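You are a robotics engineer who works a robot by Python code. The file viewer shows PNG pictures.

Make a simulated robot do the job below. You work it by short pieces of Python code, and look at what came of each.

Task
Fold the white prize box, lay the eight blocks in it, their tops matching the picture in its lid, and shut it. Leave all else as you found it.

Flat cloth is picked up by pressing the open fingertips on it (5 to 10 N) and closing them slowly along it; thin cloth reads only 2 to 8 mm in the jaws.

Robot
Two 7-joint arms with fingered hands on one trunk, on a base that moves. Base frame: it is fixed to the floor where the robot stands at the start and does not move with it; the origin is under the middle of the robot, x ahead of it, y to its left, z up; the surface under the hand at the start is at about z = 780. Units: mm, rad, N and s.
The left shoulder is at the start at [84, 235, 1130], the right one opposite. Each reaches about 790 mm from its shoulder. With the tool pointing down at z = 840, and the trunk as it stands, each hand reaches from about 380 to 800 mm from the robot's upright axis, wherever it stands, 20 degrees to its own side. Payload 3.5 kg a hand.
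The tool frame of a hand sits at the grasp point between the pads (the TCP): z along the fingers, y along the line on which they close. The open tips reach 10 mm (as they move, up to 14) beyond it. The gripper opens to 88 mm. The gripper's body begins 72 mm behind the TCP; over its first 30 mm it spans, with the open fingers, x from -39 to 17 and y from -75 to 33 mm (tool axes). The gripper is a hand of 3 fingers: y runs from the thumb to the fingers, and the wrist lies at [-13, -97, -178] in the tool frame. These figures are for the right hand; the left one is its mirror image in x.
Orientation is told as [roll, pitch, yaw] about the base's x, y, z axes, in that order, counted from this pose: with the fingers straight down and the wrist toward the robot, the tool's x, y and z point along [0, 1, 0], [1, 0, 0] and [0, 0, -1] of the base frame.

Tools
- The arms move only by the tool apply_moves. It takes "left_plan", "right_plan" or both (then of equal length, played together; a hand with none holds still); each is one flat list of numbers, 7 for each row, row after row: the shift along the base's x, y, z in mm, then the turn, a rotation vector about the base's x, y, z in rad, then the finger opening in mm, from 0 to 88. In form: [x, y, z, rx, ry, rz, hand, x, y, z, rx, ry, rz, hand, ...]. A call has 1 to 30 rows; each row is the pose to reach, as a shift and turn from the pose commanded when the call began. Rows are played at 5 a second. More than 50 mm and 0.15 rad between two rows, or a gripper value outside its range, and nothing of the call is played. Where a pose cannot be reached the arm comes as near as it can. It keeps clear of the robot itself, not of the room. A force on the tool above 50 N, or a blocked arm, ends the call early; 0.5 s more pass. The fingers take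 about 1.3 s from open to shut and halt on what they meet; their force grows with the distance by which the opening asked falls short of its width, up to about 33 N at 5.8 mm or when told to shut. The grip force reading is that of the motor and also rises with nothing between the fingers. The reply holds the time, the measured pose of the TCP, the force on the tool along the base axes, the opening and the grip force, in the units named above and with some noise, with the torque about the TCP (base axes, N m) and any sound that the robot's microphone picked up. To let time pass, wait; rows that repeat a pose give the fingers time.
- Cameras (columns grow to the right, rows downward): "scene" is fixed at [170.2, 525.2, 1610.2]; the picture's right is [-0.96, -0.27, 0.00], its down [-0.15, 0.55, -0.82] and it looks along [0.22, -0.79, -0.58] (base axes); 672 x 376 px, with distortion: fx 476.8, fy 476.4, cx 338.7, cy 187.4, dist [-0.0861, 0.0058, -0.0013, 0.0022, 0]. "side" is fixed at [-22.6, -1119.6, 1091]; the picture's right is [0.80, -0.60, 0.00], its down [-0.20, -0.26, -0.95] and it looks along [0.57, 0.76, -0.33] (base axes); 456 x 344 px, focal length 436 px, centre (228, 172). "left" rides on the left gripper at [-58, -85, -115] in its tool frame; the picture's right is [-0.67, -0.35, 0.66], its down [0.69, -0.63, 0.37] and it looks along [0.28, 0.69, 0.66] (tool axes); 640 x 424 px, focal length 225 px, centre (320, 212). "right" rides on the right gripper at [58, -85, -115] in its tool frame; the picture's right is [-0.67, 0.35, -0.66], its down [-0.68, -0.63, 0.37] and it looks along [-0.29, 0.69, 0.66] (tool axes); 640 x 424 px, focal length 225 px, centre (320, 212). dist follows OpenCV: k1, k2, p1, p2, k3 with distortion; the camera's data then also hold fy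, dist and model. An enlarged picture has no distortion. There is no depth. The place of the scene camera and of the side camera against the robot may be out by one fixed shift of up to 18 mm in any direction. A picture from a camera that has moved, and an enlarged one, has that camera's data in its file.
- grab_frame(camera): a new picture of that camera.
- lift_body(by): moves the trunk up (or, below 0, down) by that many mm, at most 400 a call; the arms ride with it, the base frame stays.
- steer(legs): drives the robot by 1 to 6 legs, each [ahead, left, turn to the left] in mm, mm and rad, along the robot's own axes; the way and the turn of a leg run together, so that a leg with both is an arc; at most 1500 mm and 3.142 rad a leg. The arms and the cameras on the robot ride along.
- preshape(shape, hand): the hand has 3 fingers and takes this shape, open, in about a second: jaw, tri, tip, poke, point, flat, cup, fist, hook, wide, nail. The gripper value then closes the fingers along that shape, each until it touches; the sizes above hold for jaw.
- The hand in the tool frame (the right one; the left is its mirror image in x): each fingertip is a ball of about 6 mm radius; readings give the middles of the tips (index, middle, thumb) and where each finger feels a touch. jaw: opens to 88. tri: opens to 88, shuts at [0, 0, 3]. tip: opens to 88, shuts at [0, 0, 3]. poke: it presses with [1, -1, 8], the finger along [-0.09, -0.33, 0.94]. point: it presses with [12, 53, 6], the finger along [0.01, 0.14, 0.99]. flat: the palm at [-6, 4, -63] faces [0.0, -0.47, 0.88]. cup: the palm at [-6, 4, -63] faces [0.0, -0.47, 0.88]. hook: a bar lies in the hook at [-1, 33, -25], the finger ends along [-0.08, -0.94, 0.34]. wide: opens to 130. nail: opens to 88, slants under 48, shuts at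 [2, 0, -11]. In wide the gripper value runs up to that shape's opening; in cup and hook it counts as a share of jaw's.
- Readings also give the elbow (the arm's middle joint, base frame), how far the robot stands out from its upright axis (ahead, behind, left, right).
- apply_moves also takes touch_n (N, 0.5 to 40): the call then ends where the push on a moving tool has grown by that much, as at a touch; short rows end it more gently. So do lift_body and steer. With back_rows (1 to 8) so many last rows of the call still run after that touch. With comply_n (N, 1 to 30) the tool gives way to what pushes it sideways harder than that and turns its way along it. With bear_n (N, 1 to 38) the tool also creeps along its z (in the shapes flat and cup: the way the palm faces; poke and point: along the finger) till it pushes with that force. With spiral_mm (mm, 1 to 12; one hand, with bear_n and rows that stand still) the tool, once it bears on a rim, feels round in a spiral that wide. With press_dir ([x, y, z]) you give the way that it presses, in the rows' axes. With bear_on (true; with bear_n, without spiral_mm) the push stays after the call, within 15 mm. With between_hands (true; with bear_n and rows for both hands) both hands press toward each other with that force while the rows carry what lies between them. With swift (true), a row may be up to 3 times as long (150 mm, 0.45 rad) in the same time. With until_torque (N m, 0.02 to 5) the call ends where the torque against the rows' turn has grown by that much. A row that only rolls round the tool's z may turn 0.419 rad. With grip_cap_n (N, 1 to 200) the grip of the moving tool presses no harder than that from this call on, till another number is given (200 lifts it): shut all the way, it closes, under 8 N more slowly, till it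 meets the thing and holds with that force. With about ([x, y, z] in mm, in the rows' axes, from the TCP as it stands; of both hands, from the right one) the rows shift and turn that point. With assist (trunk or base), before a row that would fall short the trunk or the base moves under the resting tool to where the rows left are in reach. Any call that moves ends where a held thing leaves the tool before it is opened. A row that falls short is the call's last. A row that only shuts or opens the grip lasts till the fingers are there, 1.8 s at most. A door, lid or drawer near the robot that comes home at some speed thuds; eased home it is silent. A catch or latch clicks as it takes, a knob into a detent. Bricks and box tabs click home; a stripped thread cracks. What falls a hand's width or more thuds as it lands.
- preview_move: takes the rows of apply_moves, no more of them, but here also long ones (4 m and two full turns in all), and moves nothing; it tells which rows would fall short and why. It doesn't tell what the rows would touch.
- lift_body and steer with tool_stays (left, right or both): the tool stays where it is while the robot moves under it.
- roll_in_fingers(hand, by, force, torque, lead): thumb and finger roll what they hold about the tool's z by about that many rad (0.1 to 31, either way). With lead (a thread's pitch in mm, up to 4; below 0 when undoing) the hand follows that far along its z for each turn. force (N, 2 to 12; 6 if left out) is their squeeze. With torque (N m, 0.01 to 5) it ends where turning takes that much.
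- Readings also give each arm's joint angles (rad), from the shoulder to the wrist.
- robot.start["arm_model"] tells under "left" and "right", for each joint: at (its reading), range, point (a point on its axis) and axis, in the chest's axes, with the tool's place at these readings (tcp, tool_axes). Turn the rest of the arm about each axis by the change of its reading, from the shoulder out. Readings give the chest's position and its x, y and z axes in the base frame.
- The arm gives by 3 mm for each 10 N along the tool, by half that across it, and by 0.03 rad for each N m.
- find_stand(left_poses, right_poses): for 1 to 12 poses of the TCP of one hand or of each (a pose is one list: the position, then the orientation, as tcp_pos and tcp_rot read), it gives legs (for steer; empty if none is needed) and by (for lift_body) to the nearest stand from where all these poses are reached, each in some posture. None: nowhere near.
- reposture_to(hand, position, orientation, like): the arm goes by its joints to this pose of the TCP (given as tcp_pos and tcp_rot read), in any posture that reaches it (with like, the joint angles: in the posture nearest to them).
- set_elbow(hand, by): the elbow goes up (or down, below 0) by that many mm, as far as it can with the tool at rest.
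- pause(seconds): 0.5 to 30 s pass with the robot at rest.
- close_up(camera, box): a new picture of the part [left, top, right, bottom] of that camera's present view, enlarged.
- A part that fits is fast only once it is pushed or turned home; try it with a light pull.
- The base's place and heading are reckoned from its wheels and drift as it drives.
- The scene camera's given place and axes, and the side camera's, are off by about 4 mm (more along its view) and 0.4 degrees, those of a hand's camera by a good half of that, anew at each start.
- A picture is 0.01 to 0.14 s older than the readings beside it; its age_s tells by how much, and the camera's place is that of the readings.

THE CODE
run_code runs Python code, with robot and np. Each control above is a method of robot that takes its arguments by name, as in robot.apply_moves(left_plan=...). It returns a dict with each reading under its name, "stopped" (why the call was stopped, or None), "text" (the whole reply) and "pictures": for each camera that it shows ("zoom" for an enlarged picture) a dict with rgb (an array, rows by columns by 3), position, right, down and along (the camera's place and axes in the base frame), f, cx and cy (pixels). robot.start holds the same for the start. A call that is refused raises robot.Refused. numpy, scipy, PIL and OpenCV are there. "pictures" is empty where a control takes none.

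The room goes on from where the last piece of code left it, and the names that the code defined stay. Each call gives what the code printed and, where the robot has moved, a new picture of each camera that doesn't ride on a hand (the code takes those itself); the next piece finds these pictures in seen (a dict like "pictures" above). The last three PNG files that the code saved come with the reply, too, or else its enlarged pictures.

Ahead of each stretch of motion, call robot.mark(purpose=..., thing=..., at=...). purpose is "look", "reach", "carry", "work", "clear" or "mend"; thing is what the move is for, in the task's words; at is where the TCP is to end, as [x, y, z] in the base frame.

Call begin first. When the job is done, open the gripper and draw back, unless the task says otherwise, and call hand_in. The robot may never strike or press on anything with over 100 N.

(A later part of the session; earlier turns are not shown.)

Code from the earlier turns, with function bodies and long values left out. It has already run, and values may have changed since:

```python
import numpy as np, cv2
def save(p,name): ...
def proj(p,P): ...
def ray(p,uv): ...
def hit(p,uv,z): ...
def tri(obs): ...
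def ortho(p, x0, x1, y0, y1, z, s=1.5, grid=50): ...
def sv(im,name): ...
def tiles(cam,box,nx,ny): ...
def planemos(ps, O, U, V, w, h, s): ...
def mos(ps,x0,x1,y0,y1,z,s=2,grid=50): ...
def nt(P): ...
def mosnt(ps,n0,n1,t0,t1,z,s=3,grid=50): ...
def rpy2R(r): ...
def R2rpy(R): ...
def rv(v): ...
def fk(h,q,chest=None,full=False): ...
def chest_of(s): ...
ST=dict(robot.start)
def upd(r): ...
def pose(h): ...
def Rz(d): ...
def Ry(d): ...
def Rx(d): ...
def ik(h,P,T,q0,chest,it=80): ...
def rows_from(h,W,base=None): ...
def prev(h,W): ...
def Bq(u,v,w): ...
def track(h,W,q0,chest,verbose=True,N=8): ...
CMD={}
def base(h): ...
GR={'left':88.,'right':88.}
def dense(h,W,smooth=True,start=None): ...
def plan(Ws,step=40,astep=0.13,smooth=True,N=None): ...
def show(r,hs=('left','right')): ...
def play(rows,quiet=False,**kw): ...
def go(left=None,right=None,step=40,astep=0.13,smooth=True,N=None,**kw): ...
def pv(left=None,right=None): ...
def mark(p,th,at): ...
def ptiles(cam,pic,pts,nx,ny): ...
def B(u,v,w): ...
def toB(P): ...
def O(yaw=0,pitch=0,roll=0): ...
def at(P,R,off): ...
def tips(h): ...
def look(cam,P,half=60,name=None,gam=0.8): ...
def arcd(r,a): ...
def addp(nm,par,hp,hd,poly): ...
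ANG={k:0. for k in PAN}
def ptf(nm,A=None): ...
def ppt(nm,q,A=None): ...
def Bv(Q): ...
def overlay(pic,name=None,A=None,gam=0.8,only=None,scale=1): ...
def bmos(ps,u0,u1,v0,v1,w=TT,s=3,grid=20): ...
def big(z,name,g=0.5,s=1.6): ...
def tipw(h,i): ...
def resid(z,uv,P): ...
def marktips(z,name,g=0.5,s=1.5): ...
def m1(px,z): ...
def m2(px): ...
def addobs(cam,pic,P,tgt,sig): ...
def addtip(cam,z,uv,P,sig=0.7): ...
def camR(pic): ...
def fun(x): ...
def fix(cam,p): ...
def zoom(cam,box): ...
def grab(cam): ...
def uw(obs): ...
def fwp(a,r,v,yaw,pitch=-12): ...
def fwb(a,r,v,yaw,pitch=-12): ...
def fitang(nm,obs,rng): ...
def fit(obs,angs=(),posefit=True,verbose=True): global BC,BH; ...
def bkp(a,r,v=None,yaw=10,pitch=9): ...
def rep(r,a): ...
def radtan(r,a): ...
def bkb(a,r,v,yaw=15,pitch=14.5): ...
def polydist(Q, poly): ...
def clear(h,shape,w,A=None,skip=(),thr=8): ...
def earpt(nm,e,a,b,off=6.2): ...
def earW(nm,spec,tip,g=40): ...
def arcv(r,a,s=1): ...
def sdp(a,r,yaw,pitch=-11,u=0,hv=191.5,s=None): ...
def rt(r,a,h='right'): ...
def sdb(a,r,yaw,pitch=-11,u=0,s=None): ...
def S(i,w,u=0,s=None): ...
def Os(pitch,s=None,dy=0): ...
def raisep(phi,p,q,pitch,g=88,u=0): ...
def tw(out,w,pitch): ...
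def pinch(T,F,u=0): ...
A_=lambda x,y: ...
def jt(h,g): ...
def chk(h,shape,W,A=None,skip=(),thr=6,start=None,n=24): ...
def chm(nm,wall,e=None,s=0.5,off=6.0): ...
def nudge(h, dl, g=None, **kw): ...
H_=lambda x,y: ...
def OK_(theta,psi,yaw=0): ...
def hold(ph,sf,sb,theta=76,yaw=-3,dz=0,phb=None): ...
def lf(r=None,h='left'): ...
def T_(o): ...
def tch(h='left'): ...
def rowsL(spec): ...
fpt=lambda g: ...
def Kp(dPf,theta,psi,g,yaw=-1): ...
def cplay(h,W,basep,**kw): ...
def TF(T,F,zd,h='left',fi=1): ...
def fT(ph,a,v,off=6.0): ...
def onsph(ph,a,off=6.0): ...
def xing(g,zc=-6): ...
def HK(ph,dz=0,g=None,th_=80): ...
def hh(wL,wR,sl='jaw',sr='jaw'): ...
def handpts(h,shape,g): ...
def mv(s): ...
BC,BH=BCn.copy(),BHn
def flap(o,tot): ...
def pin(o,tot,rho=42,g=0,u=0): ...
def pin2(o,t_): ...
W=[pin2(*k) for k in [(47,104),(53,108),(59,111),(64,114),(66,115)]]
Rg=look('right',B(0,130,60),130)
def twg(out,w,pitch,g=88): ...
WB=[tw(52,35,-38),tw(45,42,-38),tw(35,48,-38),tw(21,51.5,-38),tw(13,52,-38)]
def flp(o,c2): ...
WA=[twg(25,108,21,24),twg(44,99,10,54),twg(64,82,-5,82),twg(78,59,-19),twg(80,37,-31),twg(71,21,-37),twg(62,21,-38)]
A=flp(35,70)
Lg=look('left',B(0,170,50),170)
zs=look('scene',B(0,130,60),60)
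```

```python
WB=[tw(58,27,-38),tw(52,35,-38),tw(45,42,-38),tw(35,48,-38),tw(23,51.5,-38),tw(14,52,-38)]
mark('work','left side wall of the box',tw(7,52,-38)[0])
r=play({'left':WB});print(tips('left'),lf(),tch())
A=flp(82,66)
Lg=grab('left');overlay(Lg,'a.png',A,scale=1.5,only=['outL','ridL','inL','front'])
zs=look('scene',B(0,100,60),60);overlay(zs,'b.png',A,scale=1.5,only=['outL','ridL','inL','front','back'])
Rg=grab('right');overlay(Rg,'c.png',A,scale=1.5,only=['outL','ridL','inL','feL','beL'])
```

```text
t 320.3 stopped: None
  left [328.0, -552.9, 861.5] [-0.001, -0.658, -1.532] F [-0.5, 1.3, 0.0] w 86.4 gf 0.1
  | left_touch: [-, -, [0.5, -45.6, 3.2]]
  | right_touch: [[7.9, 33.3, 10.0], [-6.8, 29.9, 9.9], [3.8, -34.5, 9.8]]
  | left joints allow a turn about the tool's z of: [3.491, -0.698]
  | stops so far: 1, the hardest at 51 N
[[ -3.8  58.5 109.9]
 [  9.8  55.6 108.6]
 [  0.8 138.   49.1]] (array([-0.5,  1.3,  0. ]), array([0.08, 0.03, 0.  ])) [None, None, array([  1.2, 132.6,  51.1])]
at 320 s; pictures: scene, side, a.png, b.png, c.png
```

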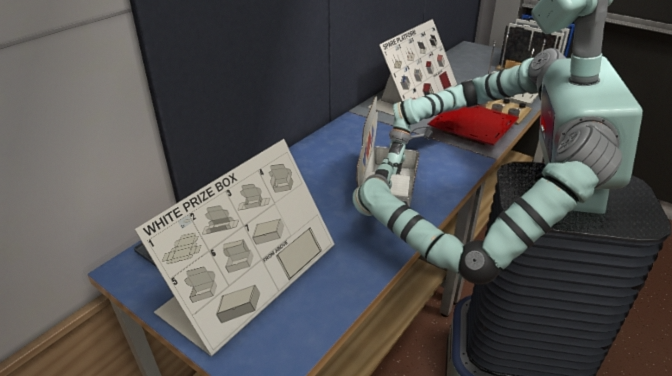

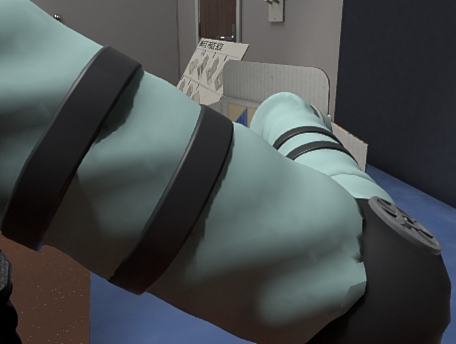

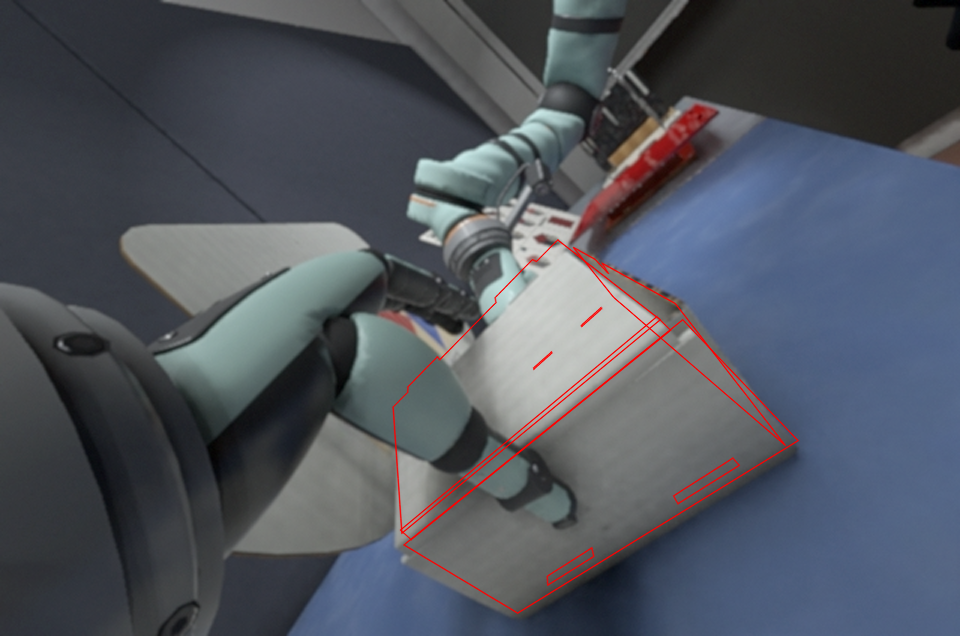

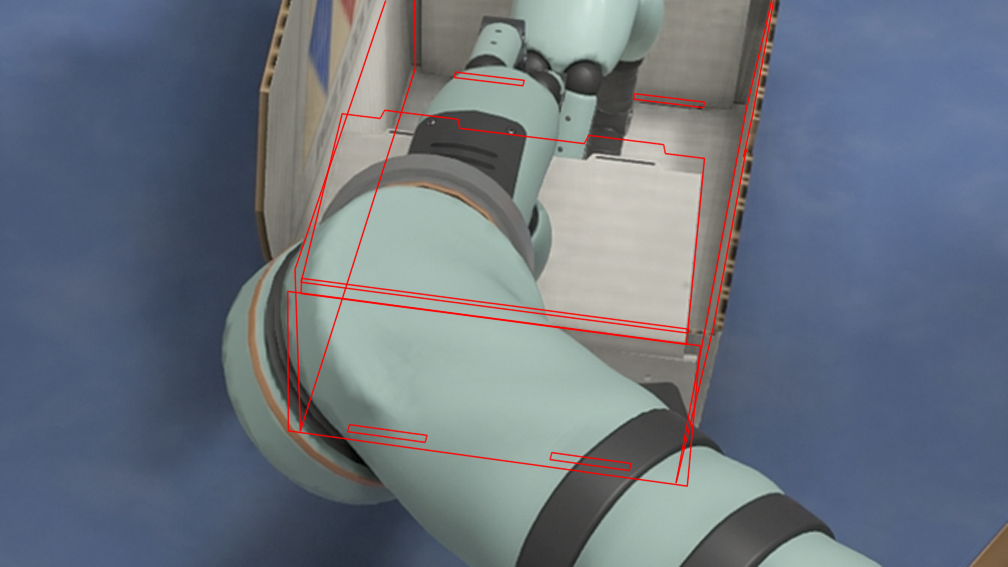

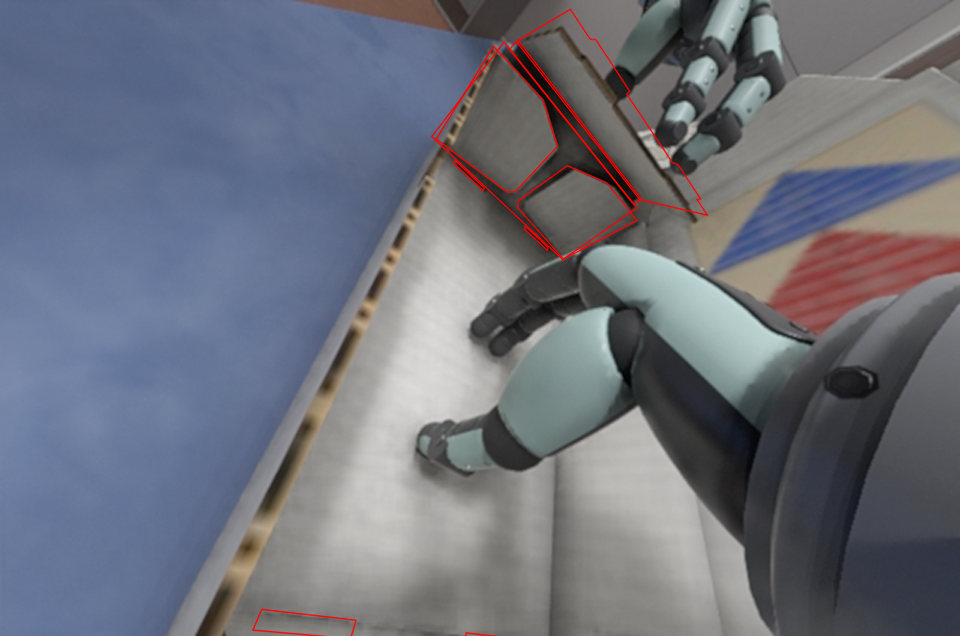

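```python
A=flp(79,73)
R2=zoom('right',[270,0,490,190]);overlay(R2,'a.png',A,scale=1.5,only=['feL','beL','front','back','inL'],gam=0.6)
L2=zoom('left',[360,140,560,320]);overlay(L2,'b.png',A,scale=1.5,only=['feL','front','outL','inL'],gam=0.7)
zs=look('scene',B(-40,110,50),35);overlay(zs,'c.png',A,scale=1.5,only=['feL','front','outL','inL'])
```

```text
at 320 s; pictures: a.png, b.png, c.png
```

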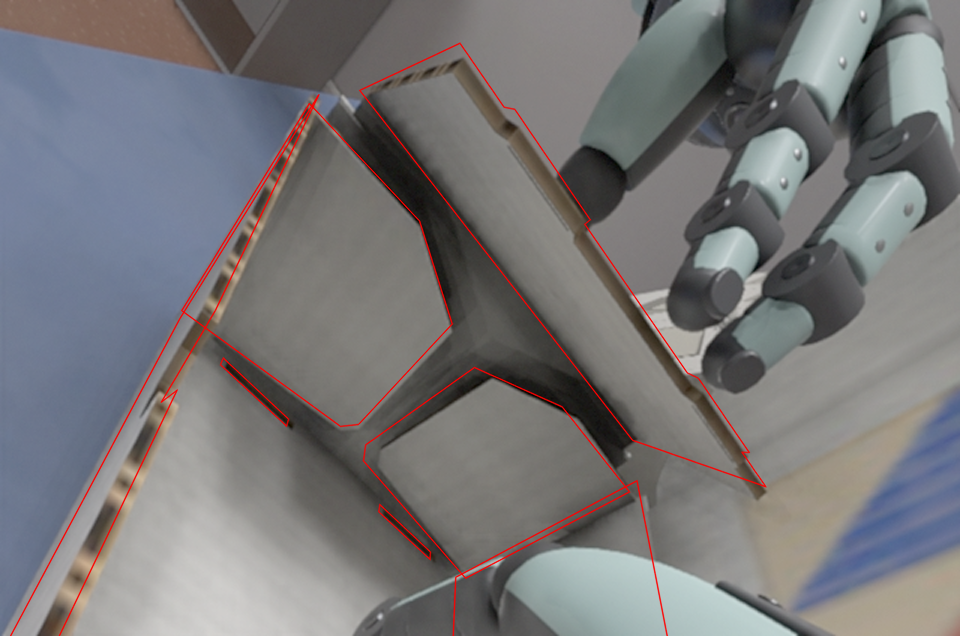

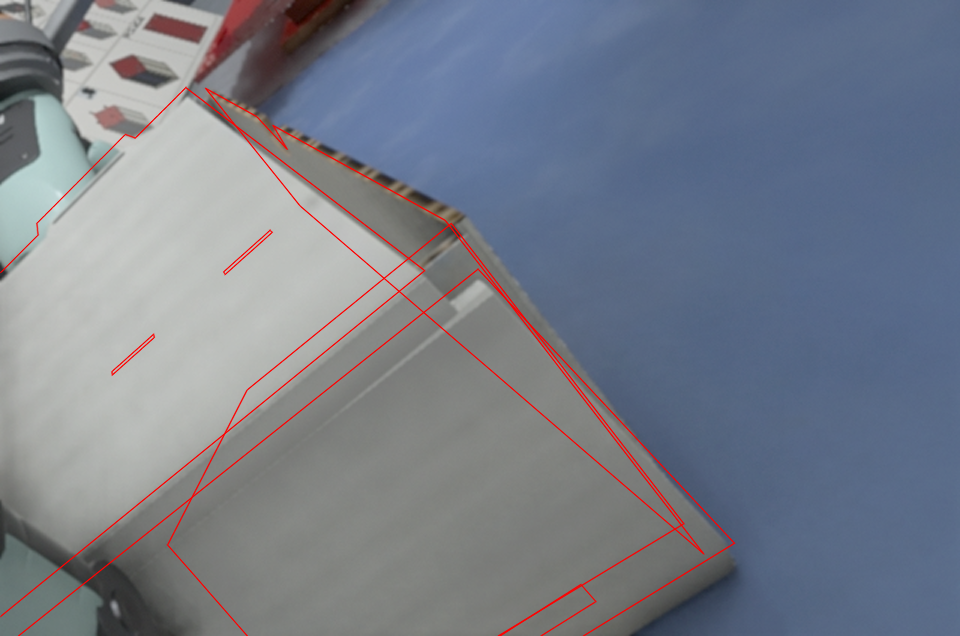

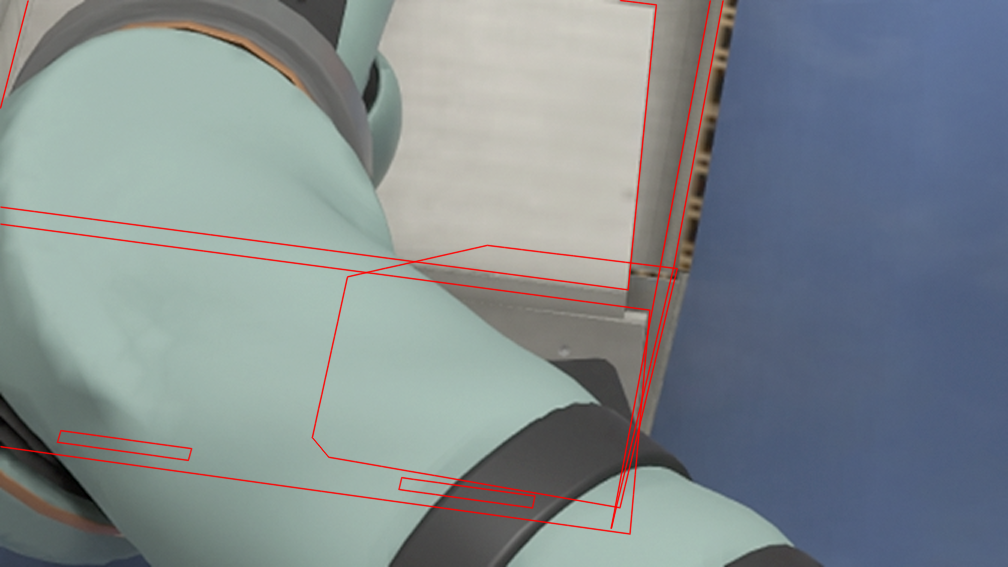

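```python
def pn(T,F,u=0): w=pinch(T,F,u);return (w[0]+[0,0,2.0],w[1],w[2])
W=[tw(8,53,-39),pn((-6.5,52),(56,113)),pn((-6.5,52),(47,107)),pn((-6.5,52),(43,98)),pn((-6.5,52),(42,89)),pn((-6.5,52),(42,80)),pn((-6.5,51),(42,72)),pn((-6.5,50),(42,64))]
print([round(w[2]) for w in W],[hh(w,(*pose('right'),50))[0] for w in W])
mark('work','left inner wall of the box: roll it down over the ears',W[-1][0])
r=play({'left':W+[W[-1]]});print(tips('left'),lf(),tch())
A=flp(90,105)
Lg=grab('left');overlay(Lg,'a.png',A,scale=1.5,only=['outL','ridL','inL','front'])
R2=zoom('right',[270,0,490,190]);overlay(R2,'c.png',A,scale=1.5,only=['feL','beL','inL'],gam=0.6)
```

```text
[88, 75, 65, 56, 49, 44, 41, 38] [42, 56, 62, 62, 61, 58, 55, 53]
t 322.6 stopped: None
  left [326.6, -544.9, 843.6] [-0.004, -0.277, -1.529] F [-0.7, 3.8, 3.3] w 54.1 gf 29.5
  | left_touch: [[-8.5, 28.3, -33.9], -, [-0.8, -32.6, -15.6]]
  | right_touch: [[7.9, 33.1, 10.6], [-7.1, 30.3, 10.8], [4.1, -38.8, 9.5]]
  | left joints allow a turn about the tool's z of: [3.665, -2.443]
  | stops so far: 1, the hardest at 51 N
[[ -5.   89.9  68.1]
 [  9.1  92.6  67.6]
 [ -1.9 141.1  49.7]] (array([-0.6,  3.8,  3.3]), array([0.18, 0.1 , 0.18])) [array([ -8.6,  88.5, 104. ]), None, array([ -1.2, 142.1,  69.7])]
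at 323 s; pictures: scene, side, a.png, c.png
```

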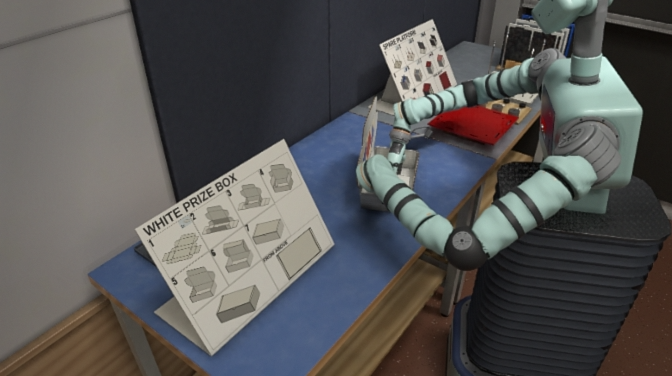

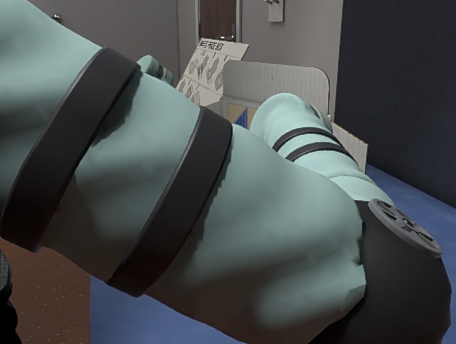

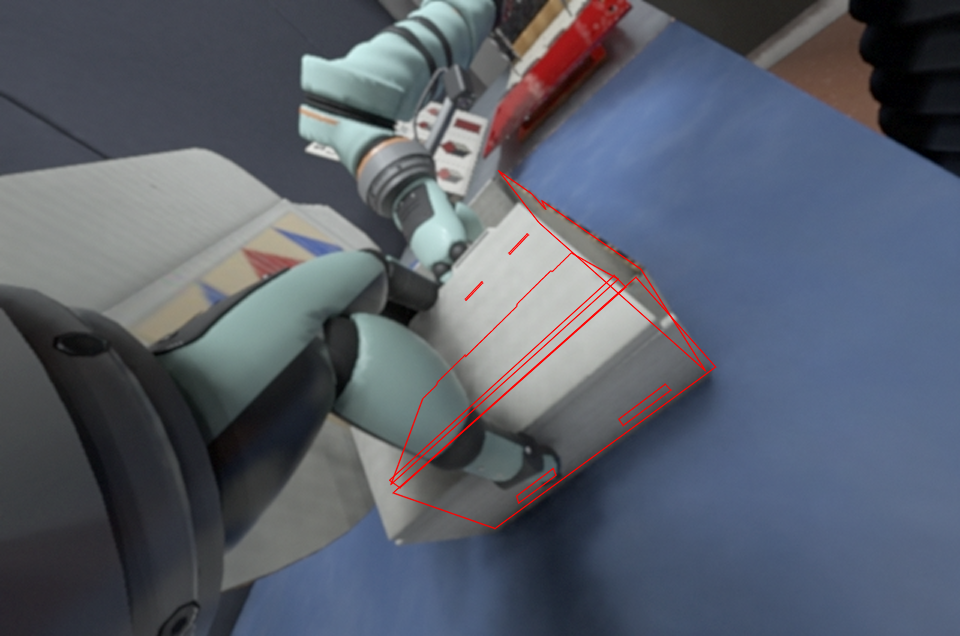

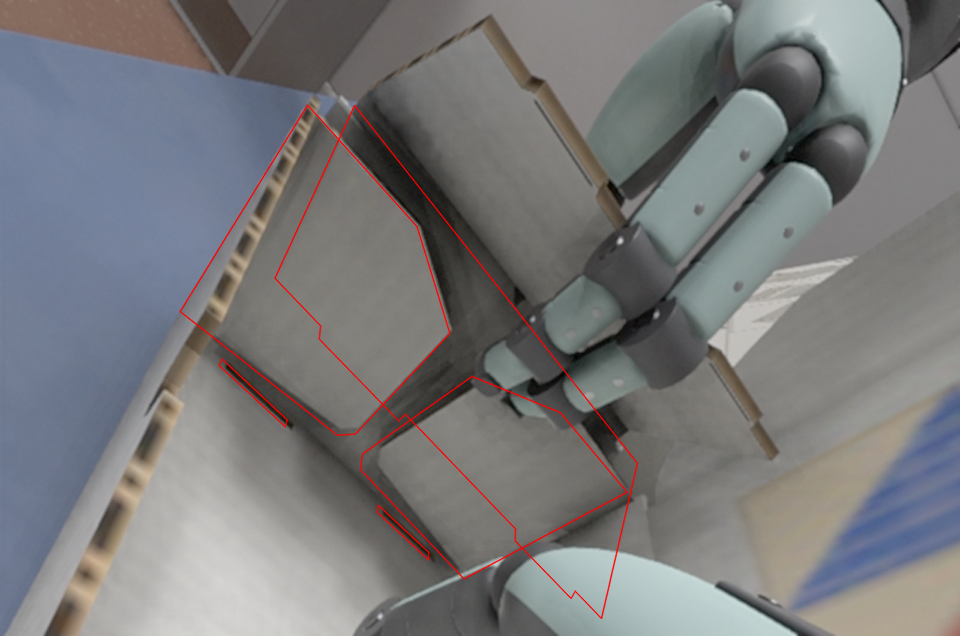

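```python
W=[pn((-16,49),(48,67)),pn((-12,50),(64,78)),pn((-8,52),(72,100)),pn((-6.5,53),(60,117)),pn((-6.5,53),(50,121))]
print([round(w[2]) for w in W],[hh(w,(*pose('right'),50))[0] for w in W])
mark('mend','left inner wall of the box: set the fingers on its face',W[-1][0])
rows=plan({'left':W},step=10,astep=0.09,smooth=False)['left']
rows+=[pn((-6.5,53),F) for F in[(46,120),(42,117),(39,113),(38,109),(38,109)]]
r=play({'left':rows});print(tips('left'),lf(),tch())
A=flp(90,72)
Lg=grab('left');overlay(Lg,'a.png',A,scale=1.5,only=['outL','ridL','inL','front'])
R2=zoom('right',[270,0,490,190]);overlay(R2,'c.png',A,scale=1.5,only=['feL','beL','inL'],gam=0.6)
```

```text
[54, 69, 81, 80, 76] [48, 36, 36, 56, 66]
t 326.0 stopped: None
  left [326.4, -539.9, 863.8] [0.005, -0.902, -1.537] F [-0.9, 2.4, 0.4] w 69.0 gf 5.1
  | left_touch: [-, -, [-0.1, -31.8, 6.6]]
  | right_touch: [[7.7, 32.1, 9.1], [-8.0, 29.5, 8.9], [3.4, -34.2, 9.8]]
  | left joints allow a turn about the tool's z of: [3.316, -0.873]
  | stops so far: 1, the hardest at 51 N
[[ -5.1  84.5 109.1]
 [  8.1  83.6 112.6]
 [ -0.2 131.7  53.4]] (array([-0.8,  2.4,  0.4]), array([ 0.02,  0.01, -0.03])) [None, None, array([ -0.4, 126. ,  54.8])]
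at 326 s; pictures: scene, side, a.png, c.png
```

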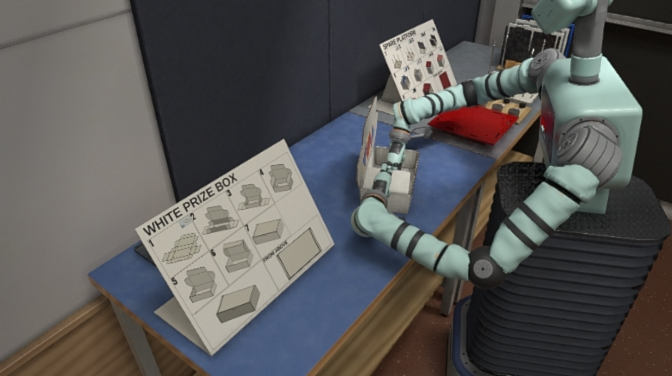

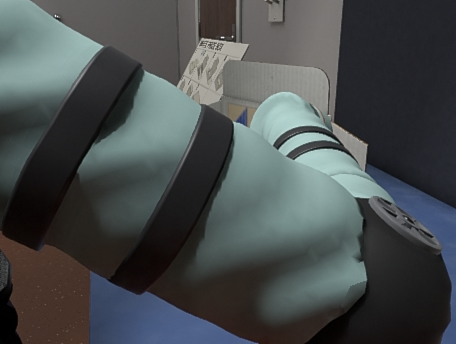

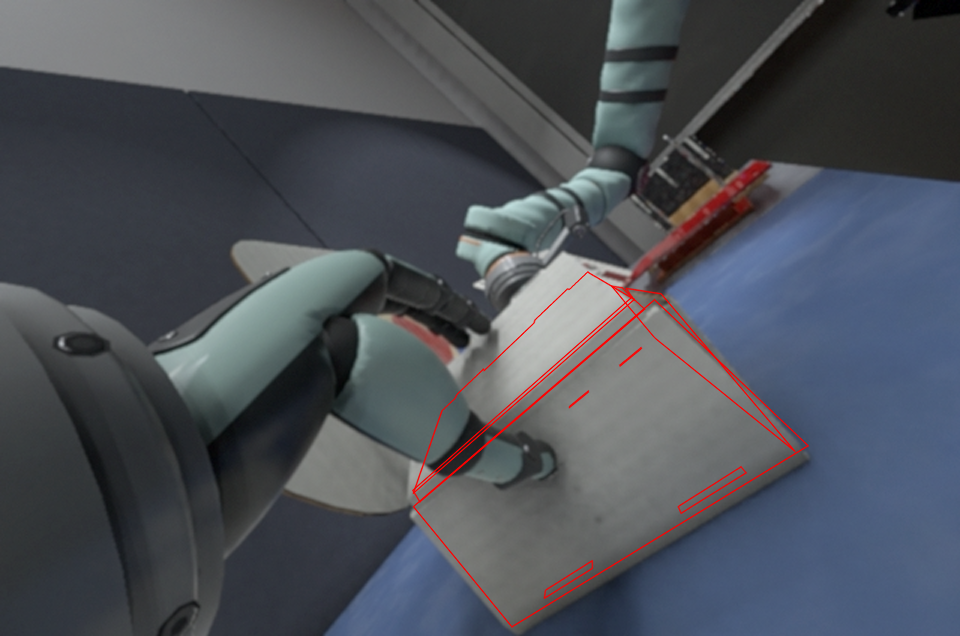

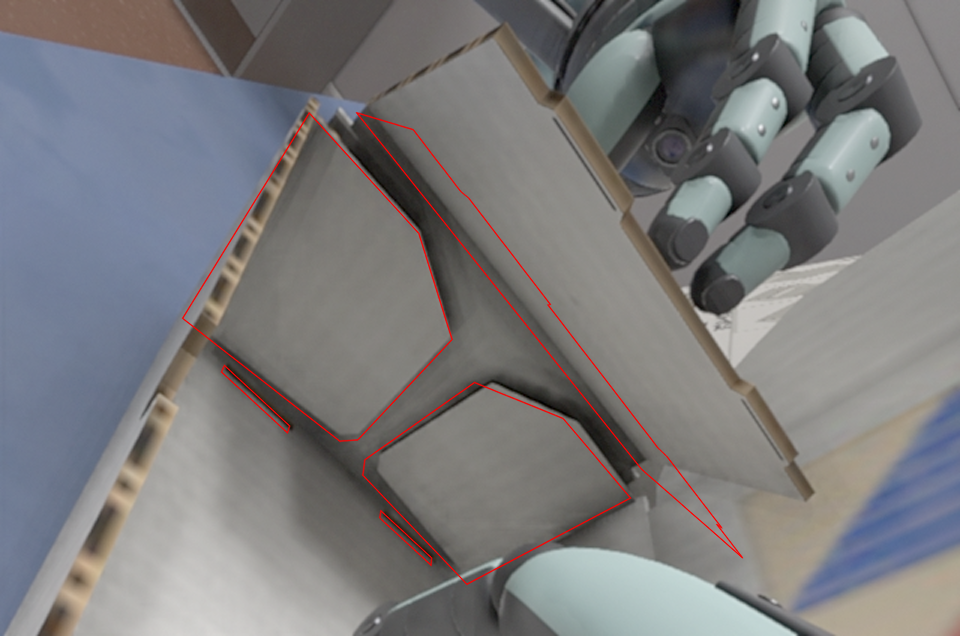

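```python
ANG.update(outL=87,ridL=10,inL=50,feL=88,beL=88)
fit([(R2,'inL',(-61,257.8,2.8),A_(495,36)),(R2,'inL',(61,257.8,2.8),A_(805,497)),(Lg,'inL',(-61,257.8,0),A_(563,252)),(Lg,'outL',(-68.5,189,0),A_(660,310)),(Lg,'outL',(68.5,189,0),A_(410,513))],('inL','outL'),posefit=False)
for q in [(0,195,0),(0,225,0),(0,245,0),(0,257.8,0)]: p_=ppt('inL',q);print(q,(122.5-p_[1]).round(1),p_[2].round(1))
print(clear('left','jaw',(*pose('left'),69)))
```

```text
Traceback (most recent call last):
  File "code191", line 2, in <module>
    fit([(R2,'inL',(-61,257.8,2.8),A_(495,36)),(R2,'inL',(61,257.8,2.8),A_(805,497)),(Lg,'inL',(-61,257.8,0),A_(563,252)),(Lg,'outL',(-68.5,189,0),A_(660,310)),(Lg,'outL',(68.5,189,0),A_(410,513))],('inL','outL'),posefit=False)
    ~~~^^^^^^^^^^^^^^^^^^^^^^^^^^^^^^^^^^^^^^^^^^^^^^^^^^^^^^^^^^^^^^^^^^^^^^^^^^^^^^^^^^^^^^^^^^^^^^^^^^^^^^^^^^^^^^^^^^^^^^^^^^^^^^^^^^^^^^^^^^^^^^^^^^^^^^^^^^^^^^^^^^^^^^^^^^^^^^^^^^^^^^^^^^^^^^^^^^^^^^^^^^^^^^^^^^^^^^^^^^^^
  File "code44", line 15, in fit
    s=least_squares(f,np.r_[BC[0],BC[1],BH,[ANG[k] for k in angs]]);x=s.x
  File "code44", line 12, in f
    P=np.array([x[0],x[1],BC[2]])+Rz(x[2])@ppt(pn,q,A);o,dd=ray(p,uv);out+=list((P-o)-dd*((P-o)@dd))
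                                                            ~~~^^^^^^
  File "code3", line 12, in ray
    a=(uv[0]-p['cx'])/p['f']; b=(uv[1]-p['cy'])/p.get('fy',p['f'])
       ~~~~~^~~~~~~~
TypeError: unsupported operand type(s) for -: 'str' and 'float'
at 326 s; pictures: none, as the robot has not moved
```

```python
print(A_)
def A_(x,y): return (x/1.5,y/1.5)
def H_(x,y): return (x/2,y/2)
fit([(R2,'inL',(-61,257.8,2.8),A_(495,36)),(R2,'inL',(61,257.8,2.8),A_(805,497)),(Lg,'inL',(-61,257.8,0),A_(563,252)),(Lg,'outL',(-68.5,189,0),A_(660,310)),(Lg,'outL',(68.5,189,0),A_(410,513))],('inL','outL'),posefit=False)
for q in [(0,195,0),(0,225,0),(0,245,0),(0,257.8,0)]: p_=ppt('inL',q);print(q,(122.5-p_[1]).round(1),p_[2].round(1))
print(clear('left','jaw',(*pose('left'),69)))
```

```text
<function <lambda> at 0x7fb7ce964680>
[ 330.9 -651.3  780. ] 2.15 {'inL': np.float64(48.8), 'outL': np.float64(88.1)} res [1.4 0.9 2.2 3.2 0.8]
(0, 195, 0) -2.0 75.0
(0, 225, 0) 23.1 91.3
(0, 245, 0) 39.9 102.3
(0, 257.8, 0) 50.6 109.3
{'outL/th0': 4, 'inL/ix0': 4, 'inL/md0': 4}
at 326 s; pictures: none, as the robot has not moved
```

```python
W=[pn((-6,53),F) for F in[(37,104),(36.5,99),(37,94),(38,89),(39,84),(40,79),(41,74)]]+[pn(T,F) for T,F in[((-6,52),(41.5,68)),((-6,51),(41.5,62))]]
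mark('work','left inner wall of the box: roll it down over the ears',W[-1][0])
r=play({'left':W+[W[-1]]});print(tips('left'),lf(),tch())
A=flp(90,110)
Lg=grab('left');overlay(Lg,'a.png',A,scale=1.5,only=['outL','ridL','inL','front'])
R2=zoom('right',[270,0,490,190]);overlay(R2,'c.png',A,scale=1.5,only=['feL','beL','inL'],gam=0.6)
```

```text
t 328.9 stopped: None
  left [327.5, -544.8, 843.4] [0.002, -0.23, -1.53] F [0.1, 2.4, 2.9] w 34.7 gf 1.3
  | left_touch: [[-4.7, 19.3, 7.6], [7.9, 21.8, 9.1], [-0.3, -17.2, 2.8]]
  | right_touch: [[8.5, 32.7, 10.1], [-7.8, 29.4, 10.4], [3.9, -37.7, 9.8]]
  | left joints allow a turn about the tool's z of: [3.665, -2.269]
  | stops so far: 1, the hardest at 51 N
[[ -4.3  84.3  65.3]
 [  9.2  83.6  66.2]
 [  0.7 127.6  56.6]] (array([0.2, 2.4, 2.9]), array([-0.  , -0.02, -0.02])) [array([-4.1, 86. , 60.4]), array([ 8.6, 83.3, 59.5]), array([  0.2, 122.7,  56.8])]
at 329 s; pictures: scene, side, a.png, c.png
```

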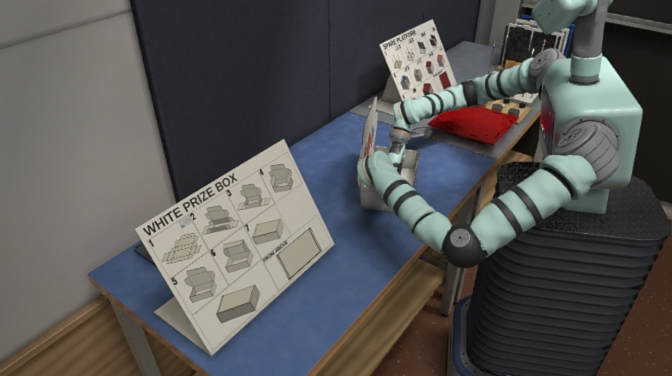

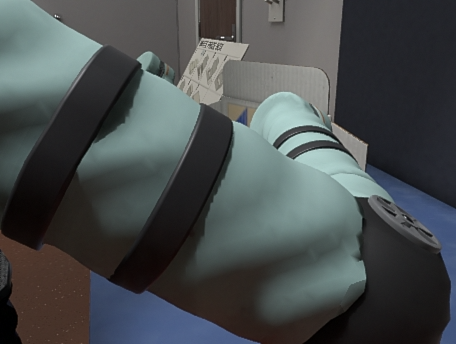

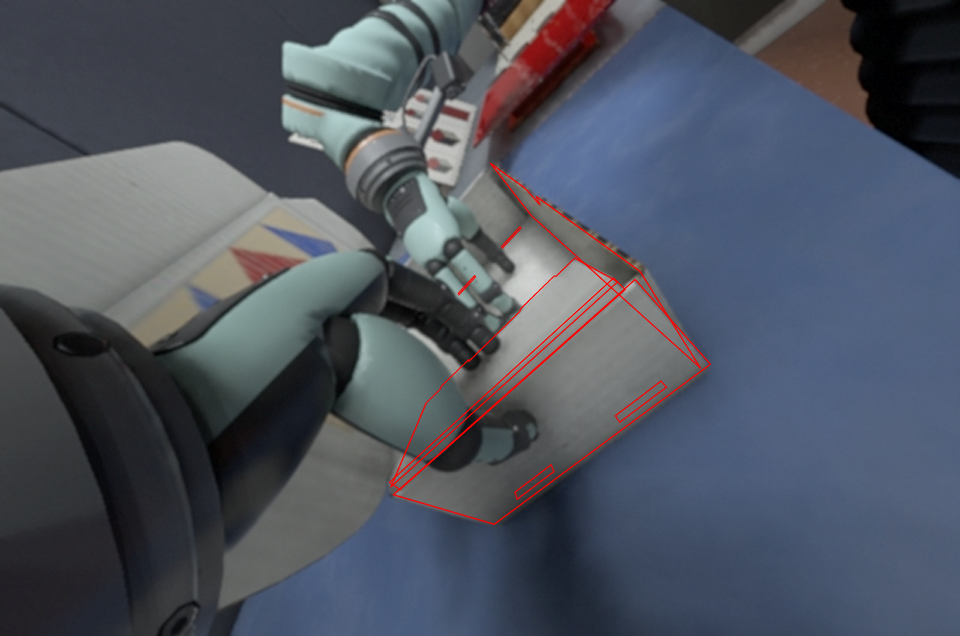

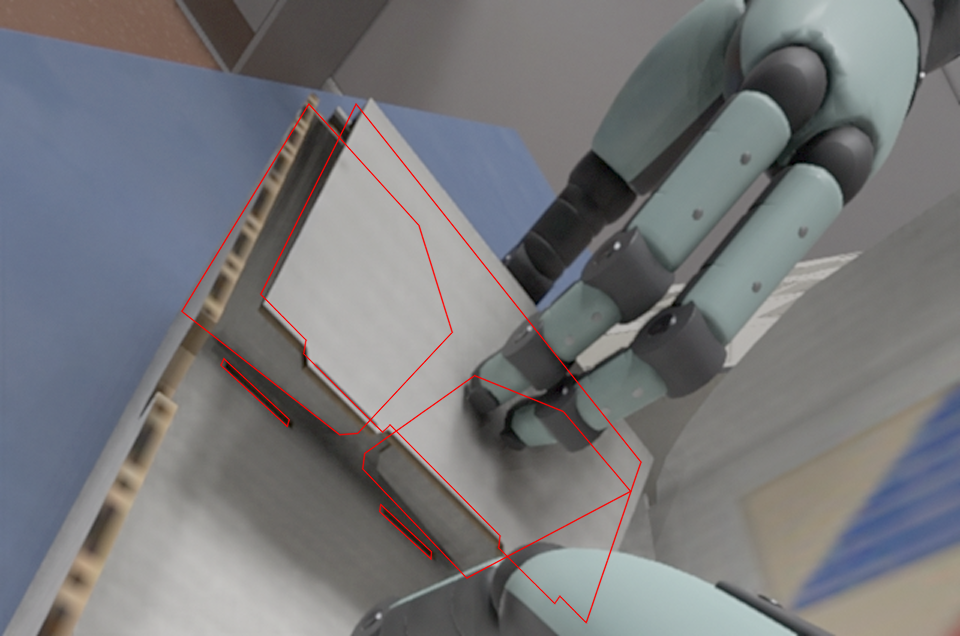

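```python
W=[pinch(T,F) for T,F in[((-6.5,47),(40,58)),((-6.5,41),(37.5,53)),((-6.5,37),(33,48.5)),((-6.3,36.5),(26,41)),((-6.5,35.5),(19.5,35))]]
print([hh(w,(*pose('right'),50))[0] for w in W])
r=go(left=W,step=3.5,astep=0.05,touch_n=20);print(tips('left'),lf(),tch())
A=flp(90,160)
Lg=grab('left');overlay(Lg,'a.png',A,scale=1.5,only=['outL','front'])
R2=zoom('right',[270,0,490,190]);overlay(R2,'c.png',A,scale=1.5,only=['inL'],gam=0.6)
```

```text
[52, 53, 56, 55, 51]
t 331.9 stopped: None
  left [326.2, -536.8, 821.3] [0.0, 0.016, -1.534] F [-0.5, -0.8, 6.6] w 19.6 gf 19.1
  | left_touch: [[-4.4, 10.9, 3.2], [9.5, 10.6, 4.2], [0.2, -7.5, 1.0]]
  | right_touch: [-, [-8.7, 30.8, 10.5], [3.1, -34.8, 9.6]]
  | left joints allow a turn about the tool's z of: [3.84, -2.269]
  | stops so far: 1, the hardest at 51 N
[[ -5.1 100.4  39.9]
 [  8.   98.6  38.5]
 [ -0.8 126.9  40.3]] (array([-0.5, -0.8,  6.6]), array([-0.07,  0.  , -0.01])) [array([ -4.8, 103.8,  37.9]), array([  9.1, 104.1,  36.9]), array([ -0.2, 122.1,  40.4])]
at 332 s; pictures: scene, side, a.png, c.png
```

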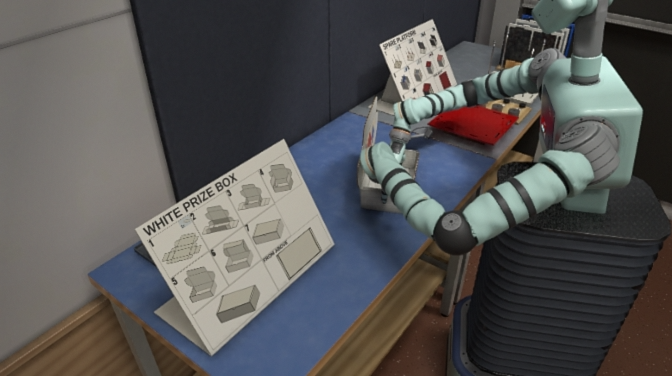

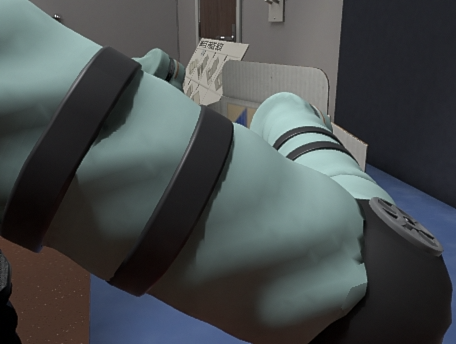

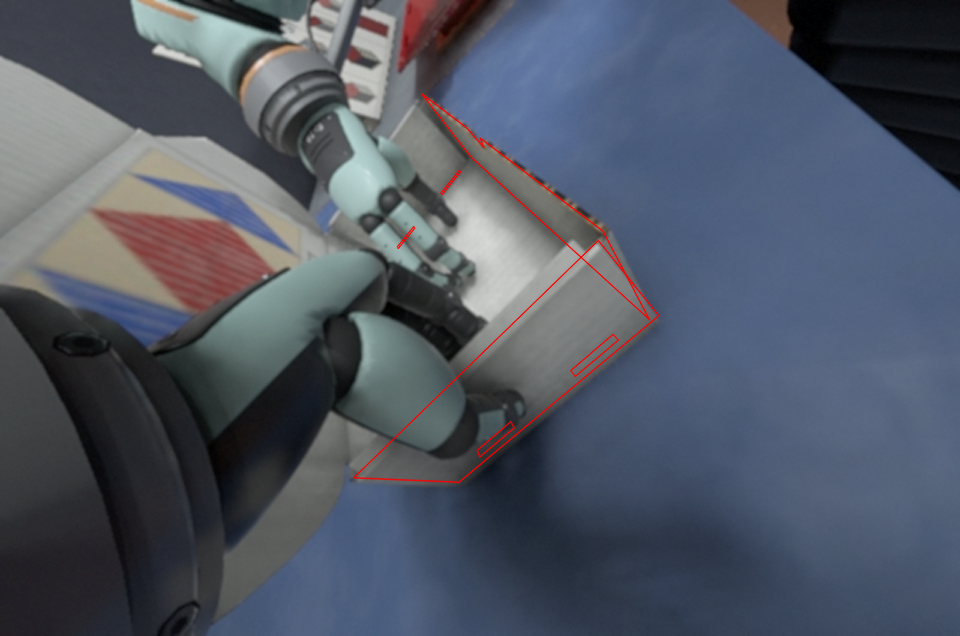

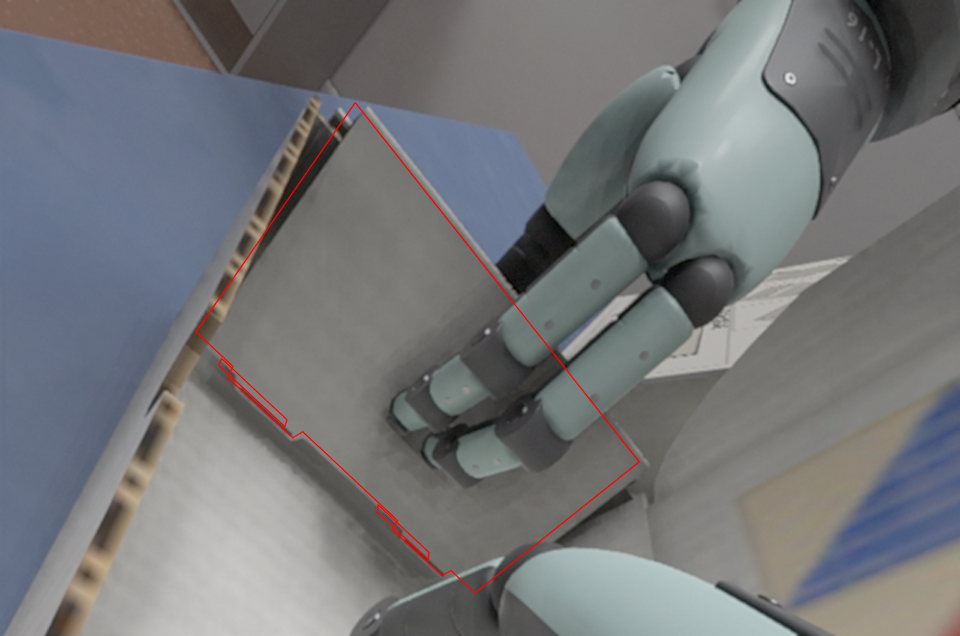

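```python
W=[pinch((-6,36.5),(17.5,33.5)),pinch((-5.5,36.5),(13,30.5)),pinch((-5.2,36.5),(11.5,29.5))]
r=go(left=W,step=2,astep=0.05,touch_n=25,grip_cap_n=30);print(tips('left'),lf(),tch())
A=dict(ANG,outL=90,ridL=57,inL=123,feL=90,beL=90)
Lg=look('left',B(-40,118,50),90);overlay(Lg,'a.png',A,scale=1.5,only=['outL','front'])
R2=zoom('right',[270,0,490,190]);overlay(R2,'c.png',A,scale=1.5,only=['inL'],gam=0.6)
R3=zoom('right',[300,20,400,130]);sv((255*(np.asarray(R3['rgb'])/255.)**0.6).astype(np.uint8),'b.png')
```

```text
t 334.1 stopped: None
  left [326.1, -533.6, 819.1] [-0.001, 0.386, -1.533] F [-1.9, 2.6, 7.0] w 12.5 gf 30.0
  | left_touch: [[-4.8, 6.1, 3.0], [8.9, 7.5, 4.9], [-0.9, -6.3, 0.4]]
  | right_touch: [-, [-7.1, 30.9, 9.9], [2.9, -34.4, 9.7]]
  | left joints allow a turn about the tool's z of: [1.571, -2.094]
  | stops so far: 1, the hardest at 51 N
[[ -5.3 111.2  34.6]
 [  8.3 109.3  34. ]
 [ -1.3 126.5  41.2]] (array([-1.8,  2.7,  7. ]), array([-0.41,  0.03,  0.02])) [array([ -5.2, 113.3,  34. ]), array([  8.5, 112.7,  31.7]), array([ -1.3, 123.8,  41.1])]
at 334 s; pictures: scene, side, a.png, c.png, b.png
```

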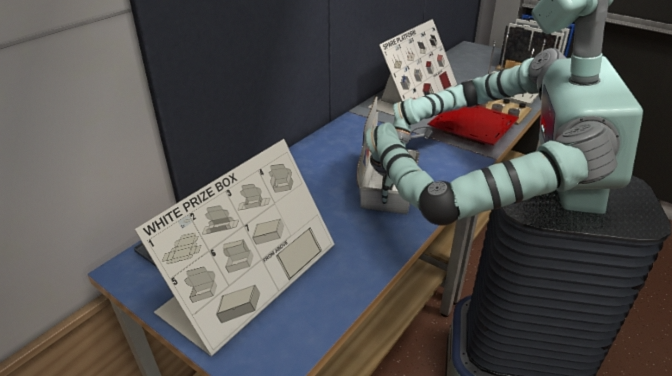

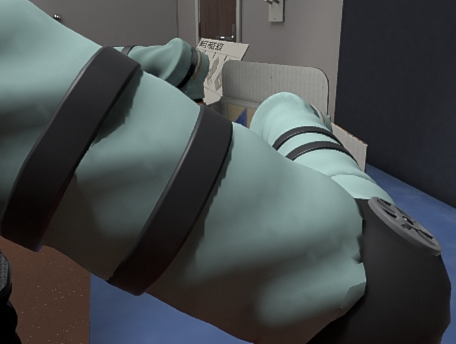

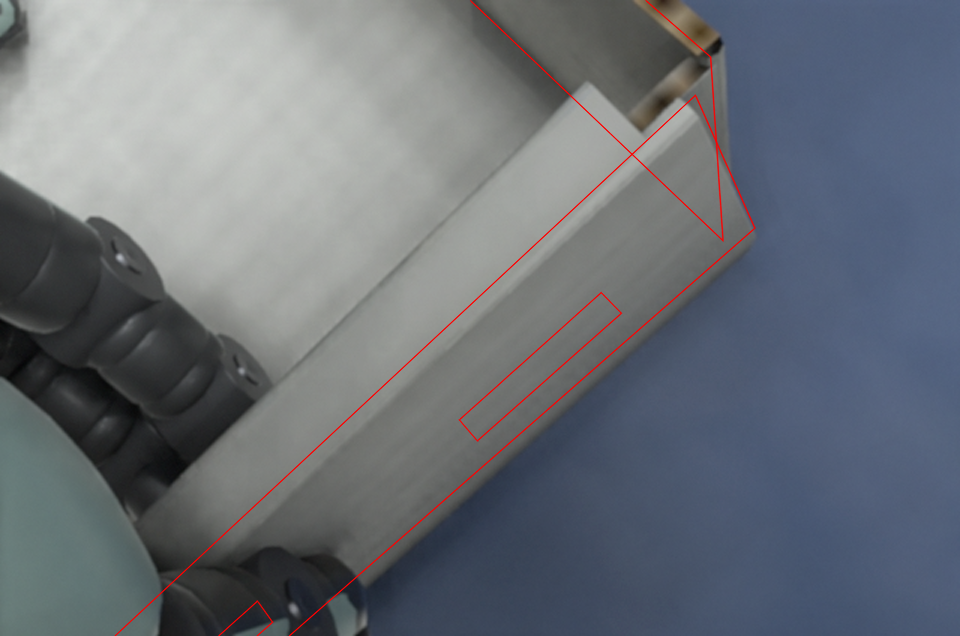

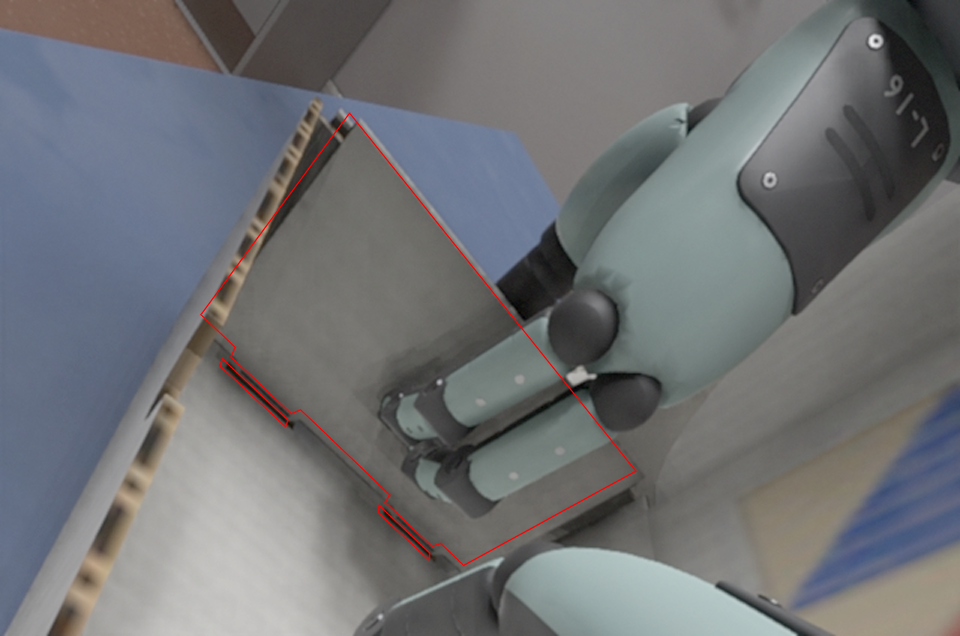

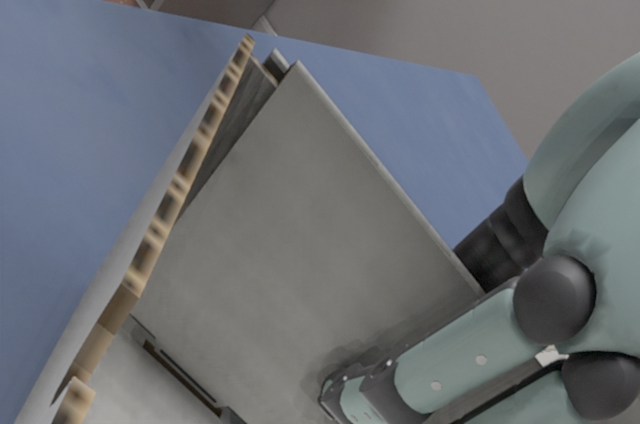

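```python
print('ridge high corner',T_([(R2,A_(361,119)),(R3,(298,62)),(Lg,A_(588,82))]))
print('outer top corner',T_([(R3,(276,49)),(Lg,A_(679,98))]))
print('front top corner',T_([(R3,(250,36)),(Lg,A_(717,45))]))
ANG.update(outL=90,ridL=57,inL=123,feL=90,beL=90)
wL=(*pose('left'),12)
PKr=np.array([1.5,0.5,2.7])
for u_,ypr in((-50,(33,-27,0)),(-50,(45,-26,-5)),(-50,(25,-26,3))):
    R=O(*ypr);w=(at(B(u_,115,78),R,PKr),R,0);print(u_,ypr,hh(wL,w,'jaw','poke'),{k:v for k,v in clear('right','poke',w,thr=10).items() if 'ix0' not in k})
Rk=O(33,-27,0);Pk=at(B(-50,115,82),Rk,PKr)
pr,Rr=pose('right')
WR=[(pr+[0,0,25],Rr,50),(B(-18,-20,90),O(66,-6),50),(B(-50,25,120),O(45,-20),40),(Pk+Rz(BH)@np.array([-22,-30,30]),Rk,30)]
print(chk('right','jaw',WR,start=(pr,Rr,50),thr=10));P_,R_,g_=dense('right',WR,True,(pr,Rr,50));print(min(hh(wL,(P_[i],R_[i].as_matrix(),g_[i])) for i in range(0,600,30)))
_=track('right',WR+[(Pk,Rk,0)],ST['right_joint angles'],chest_of(ST));print(ST['right_joint angles'],ST['left_elbow'])
```

```text
ridge high corner (array([-62.1, 115.2,  72.7]), [0.5, 0.6, 1.0])
outer top corner (array([-66.5, 120.7,  69.6]), [0.8, 0.8])
front top corner (array([-71.8, 119.1,  67.8]), [0.7, 0.7])
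-50 (33, -27, 0) (14, 'palm', 'md2') {}
-50 (45, -26, -5) (16, 'palm', 'md2') {}
-50 (25, -26, 3) (12, 'palm', 'md2') {}
{'base/th0': (2, 0), 'base/ix0': (1, 0), 'base/md0': (1, 0), 'table/th0': (5, 0), 'table/ix0': (4, 0), 'table/md0': (4, 0)}
(22, 'palm', 'md0')
[ 324. -681.  818.] [ 0.91  0.8  -0.79  1.76  1.68 -1.28 -0.06] err0.000 elbow [  139. -1004.   975.]
[ 314. -672.  870.] [ 0.89  0.87 -0.72  1.96  1.56 -1.23  0.24] err0.001 elbow [  132. -1023.   986.]
[ 280. -628.  900.] [ 0.71  0.72 -0.67  2.28  0.91 -1.32  0.89] err0.000 elbow [  100. -1001.   928.]
[ 255. -571.  894.] [ 0.61  0.4  -0.82  2.31  0.44 -1.55  1.14] err0.000 elbow [  72. -922.  867.]
[ 276. -540.  864.] [ 0.65  0.35 -0.88  2.13  0.33 -1.41  1.13] err0.000 elbow [  80. -904.  868.]
[0.869, 0.77, -0.798, 1.735, 1.627, -1.243, -0.099] [169.3, -274.9, 1025.2]
at 334 s; pictures: none, as the robot has not moved
```

```python
CMD.pop('right',None)
WR=[(pr+[0,0,28],Rr,56),(B(-18,-15,95),O(66,-6),56),(B(-48,35,124),O(50,-18),56),(Pk+Rz(BH)@np.array([-20,-28,32]),O(40,-26,-2),56)]
mark('reach','top of the left inner wall',WR[-1][0])
r=go(right=WR,step=38)
if not r['stopped']:
    r=upd(robot.preshape(shape='poke',hand='right'));show(r);GR['right']=0
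print(ST['right_fingertips'],ST['right_elbow'],tips('right'),tips('left'))
Lg=grab('left');overlay(Lg,'a.png',scale=1.5,only=['outL','front'])
Rg=grab('right');overlay(Rg,'b.png',scale=1.5,only=['outL','ridL','front'])
```

```text
t 336.2 stopped: None
  right [256.2, -569.5, 887.8] [-0.032, -0.438, 0.735] F [-0.4, -0.1, 0.3] w 56.0 gf 0.0
  | left_touch: [[-4.5, 5.6, 2.8], [10.0, 6.9, 5.8], [-0.4, -5.5, -1.6]]
  | right joints allow a turn about the tool's z of: [0.873, -3.316]
  | the right forearm leant on something, up to 5 N
  | stops so far: 1, the hardest at 51 N
t 337.8 stopped: None
  left [327.1, -534.9, 817.0] [-0.004, 0.382, -1.536] F [1.3, -1.4, 7.3] w 12.6 gf 29.9
  right [254.9, -568.6, 887.1] [-0.032, -0.438, 0.739] F [0.4, -0.5, 0.3] w 0.1 gf 0.0
  | left_touch: [[-4.6, 6.2, 3.0], [10.3, 7.2, 5.9], [0.1, -5.5, -1.1]]
  | the right forearm leant on something, up to 6 N
  | stops so far: 1, the hardest at 51 N
[[0.9, 6.1, 4.2], [-6.6, -3.2, -35.1], [9.6, 1.9, -33.4]] [87.4, -936.3, 881.6] [[-67.8  90.8 105.9]
 [-83.   69.8 137.7]
 [-89.2  85.7 137.9]] [[ -4.4 109.9  32.5]
 [  9.2 107.9  31.9]
 [ -0.3 125.1  39.1]]
at 338 s; pictures: scene, side, a.png, b.png
```

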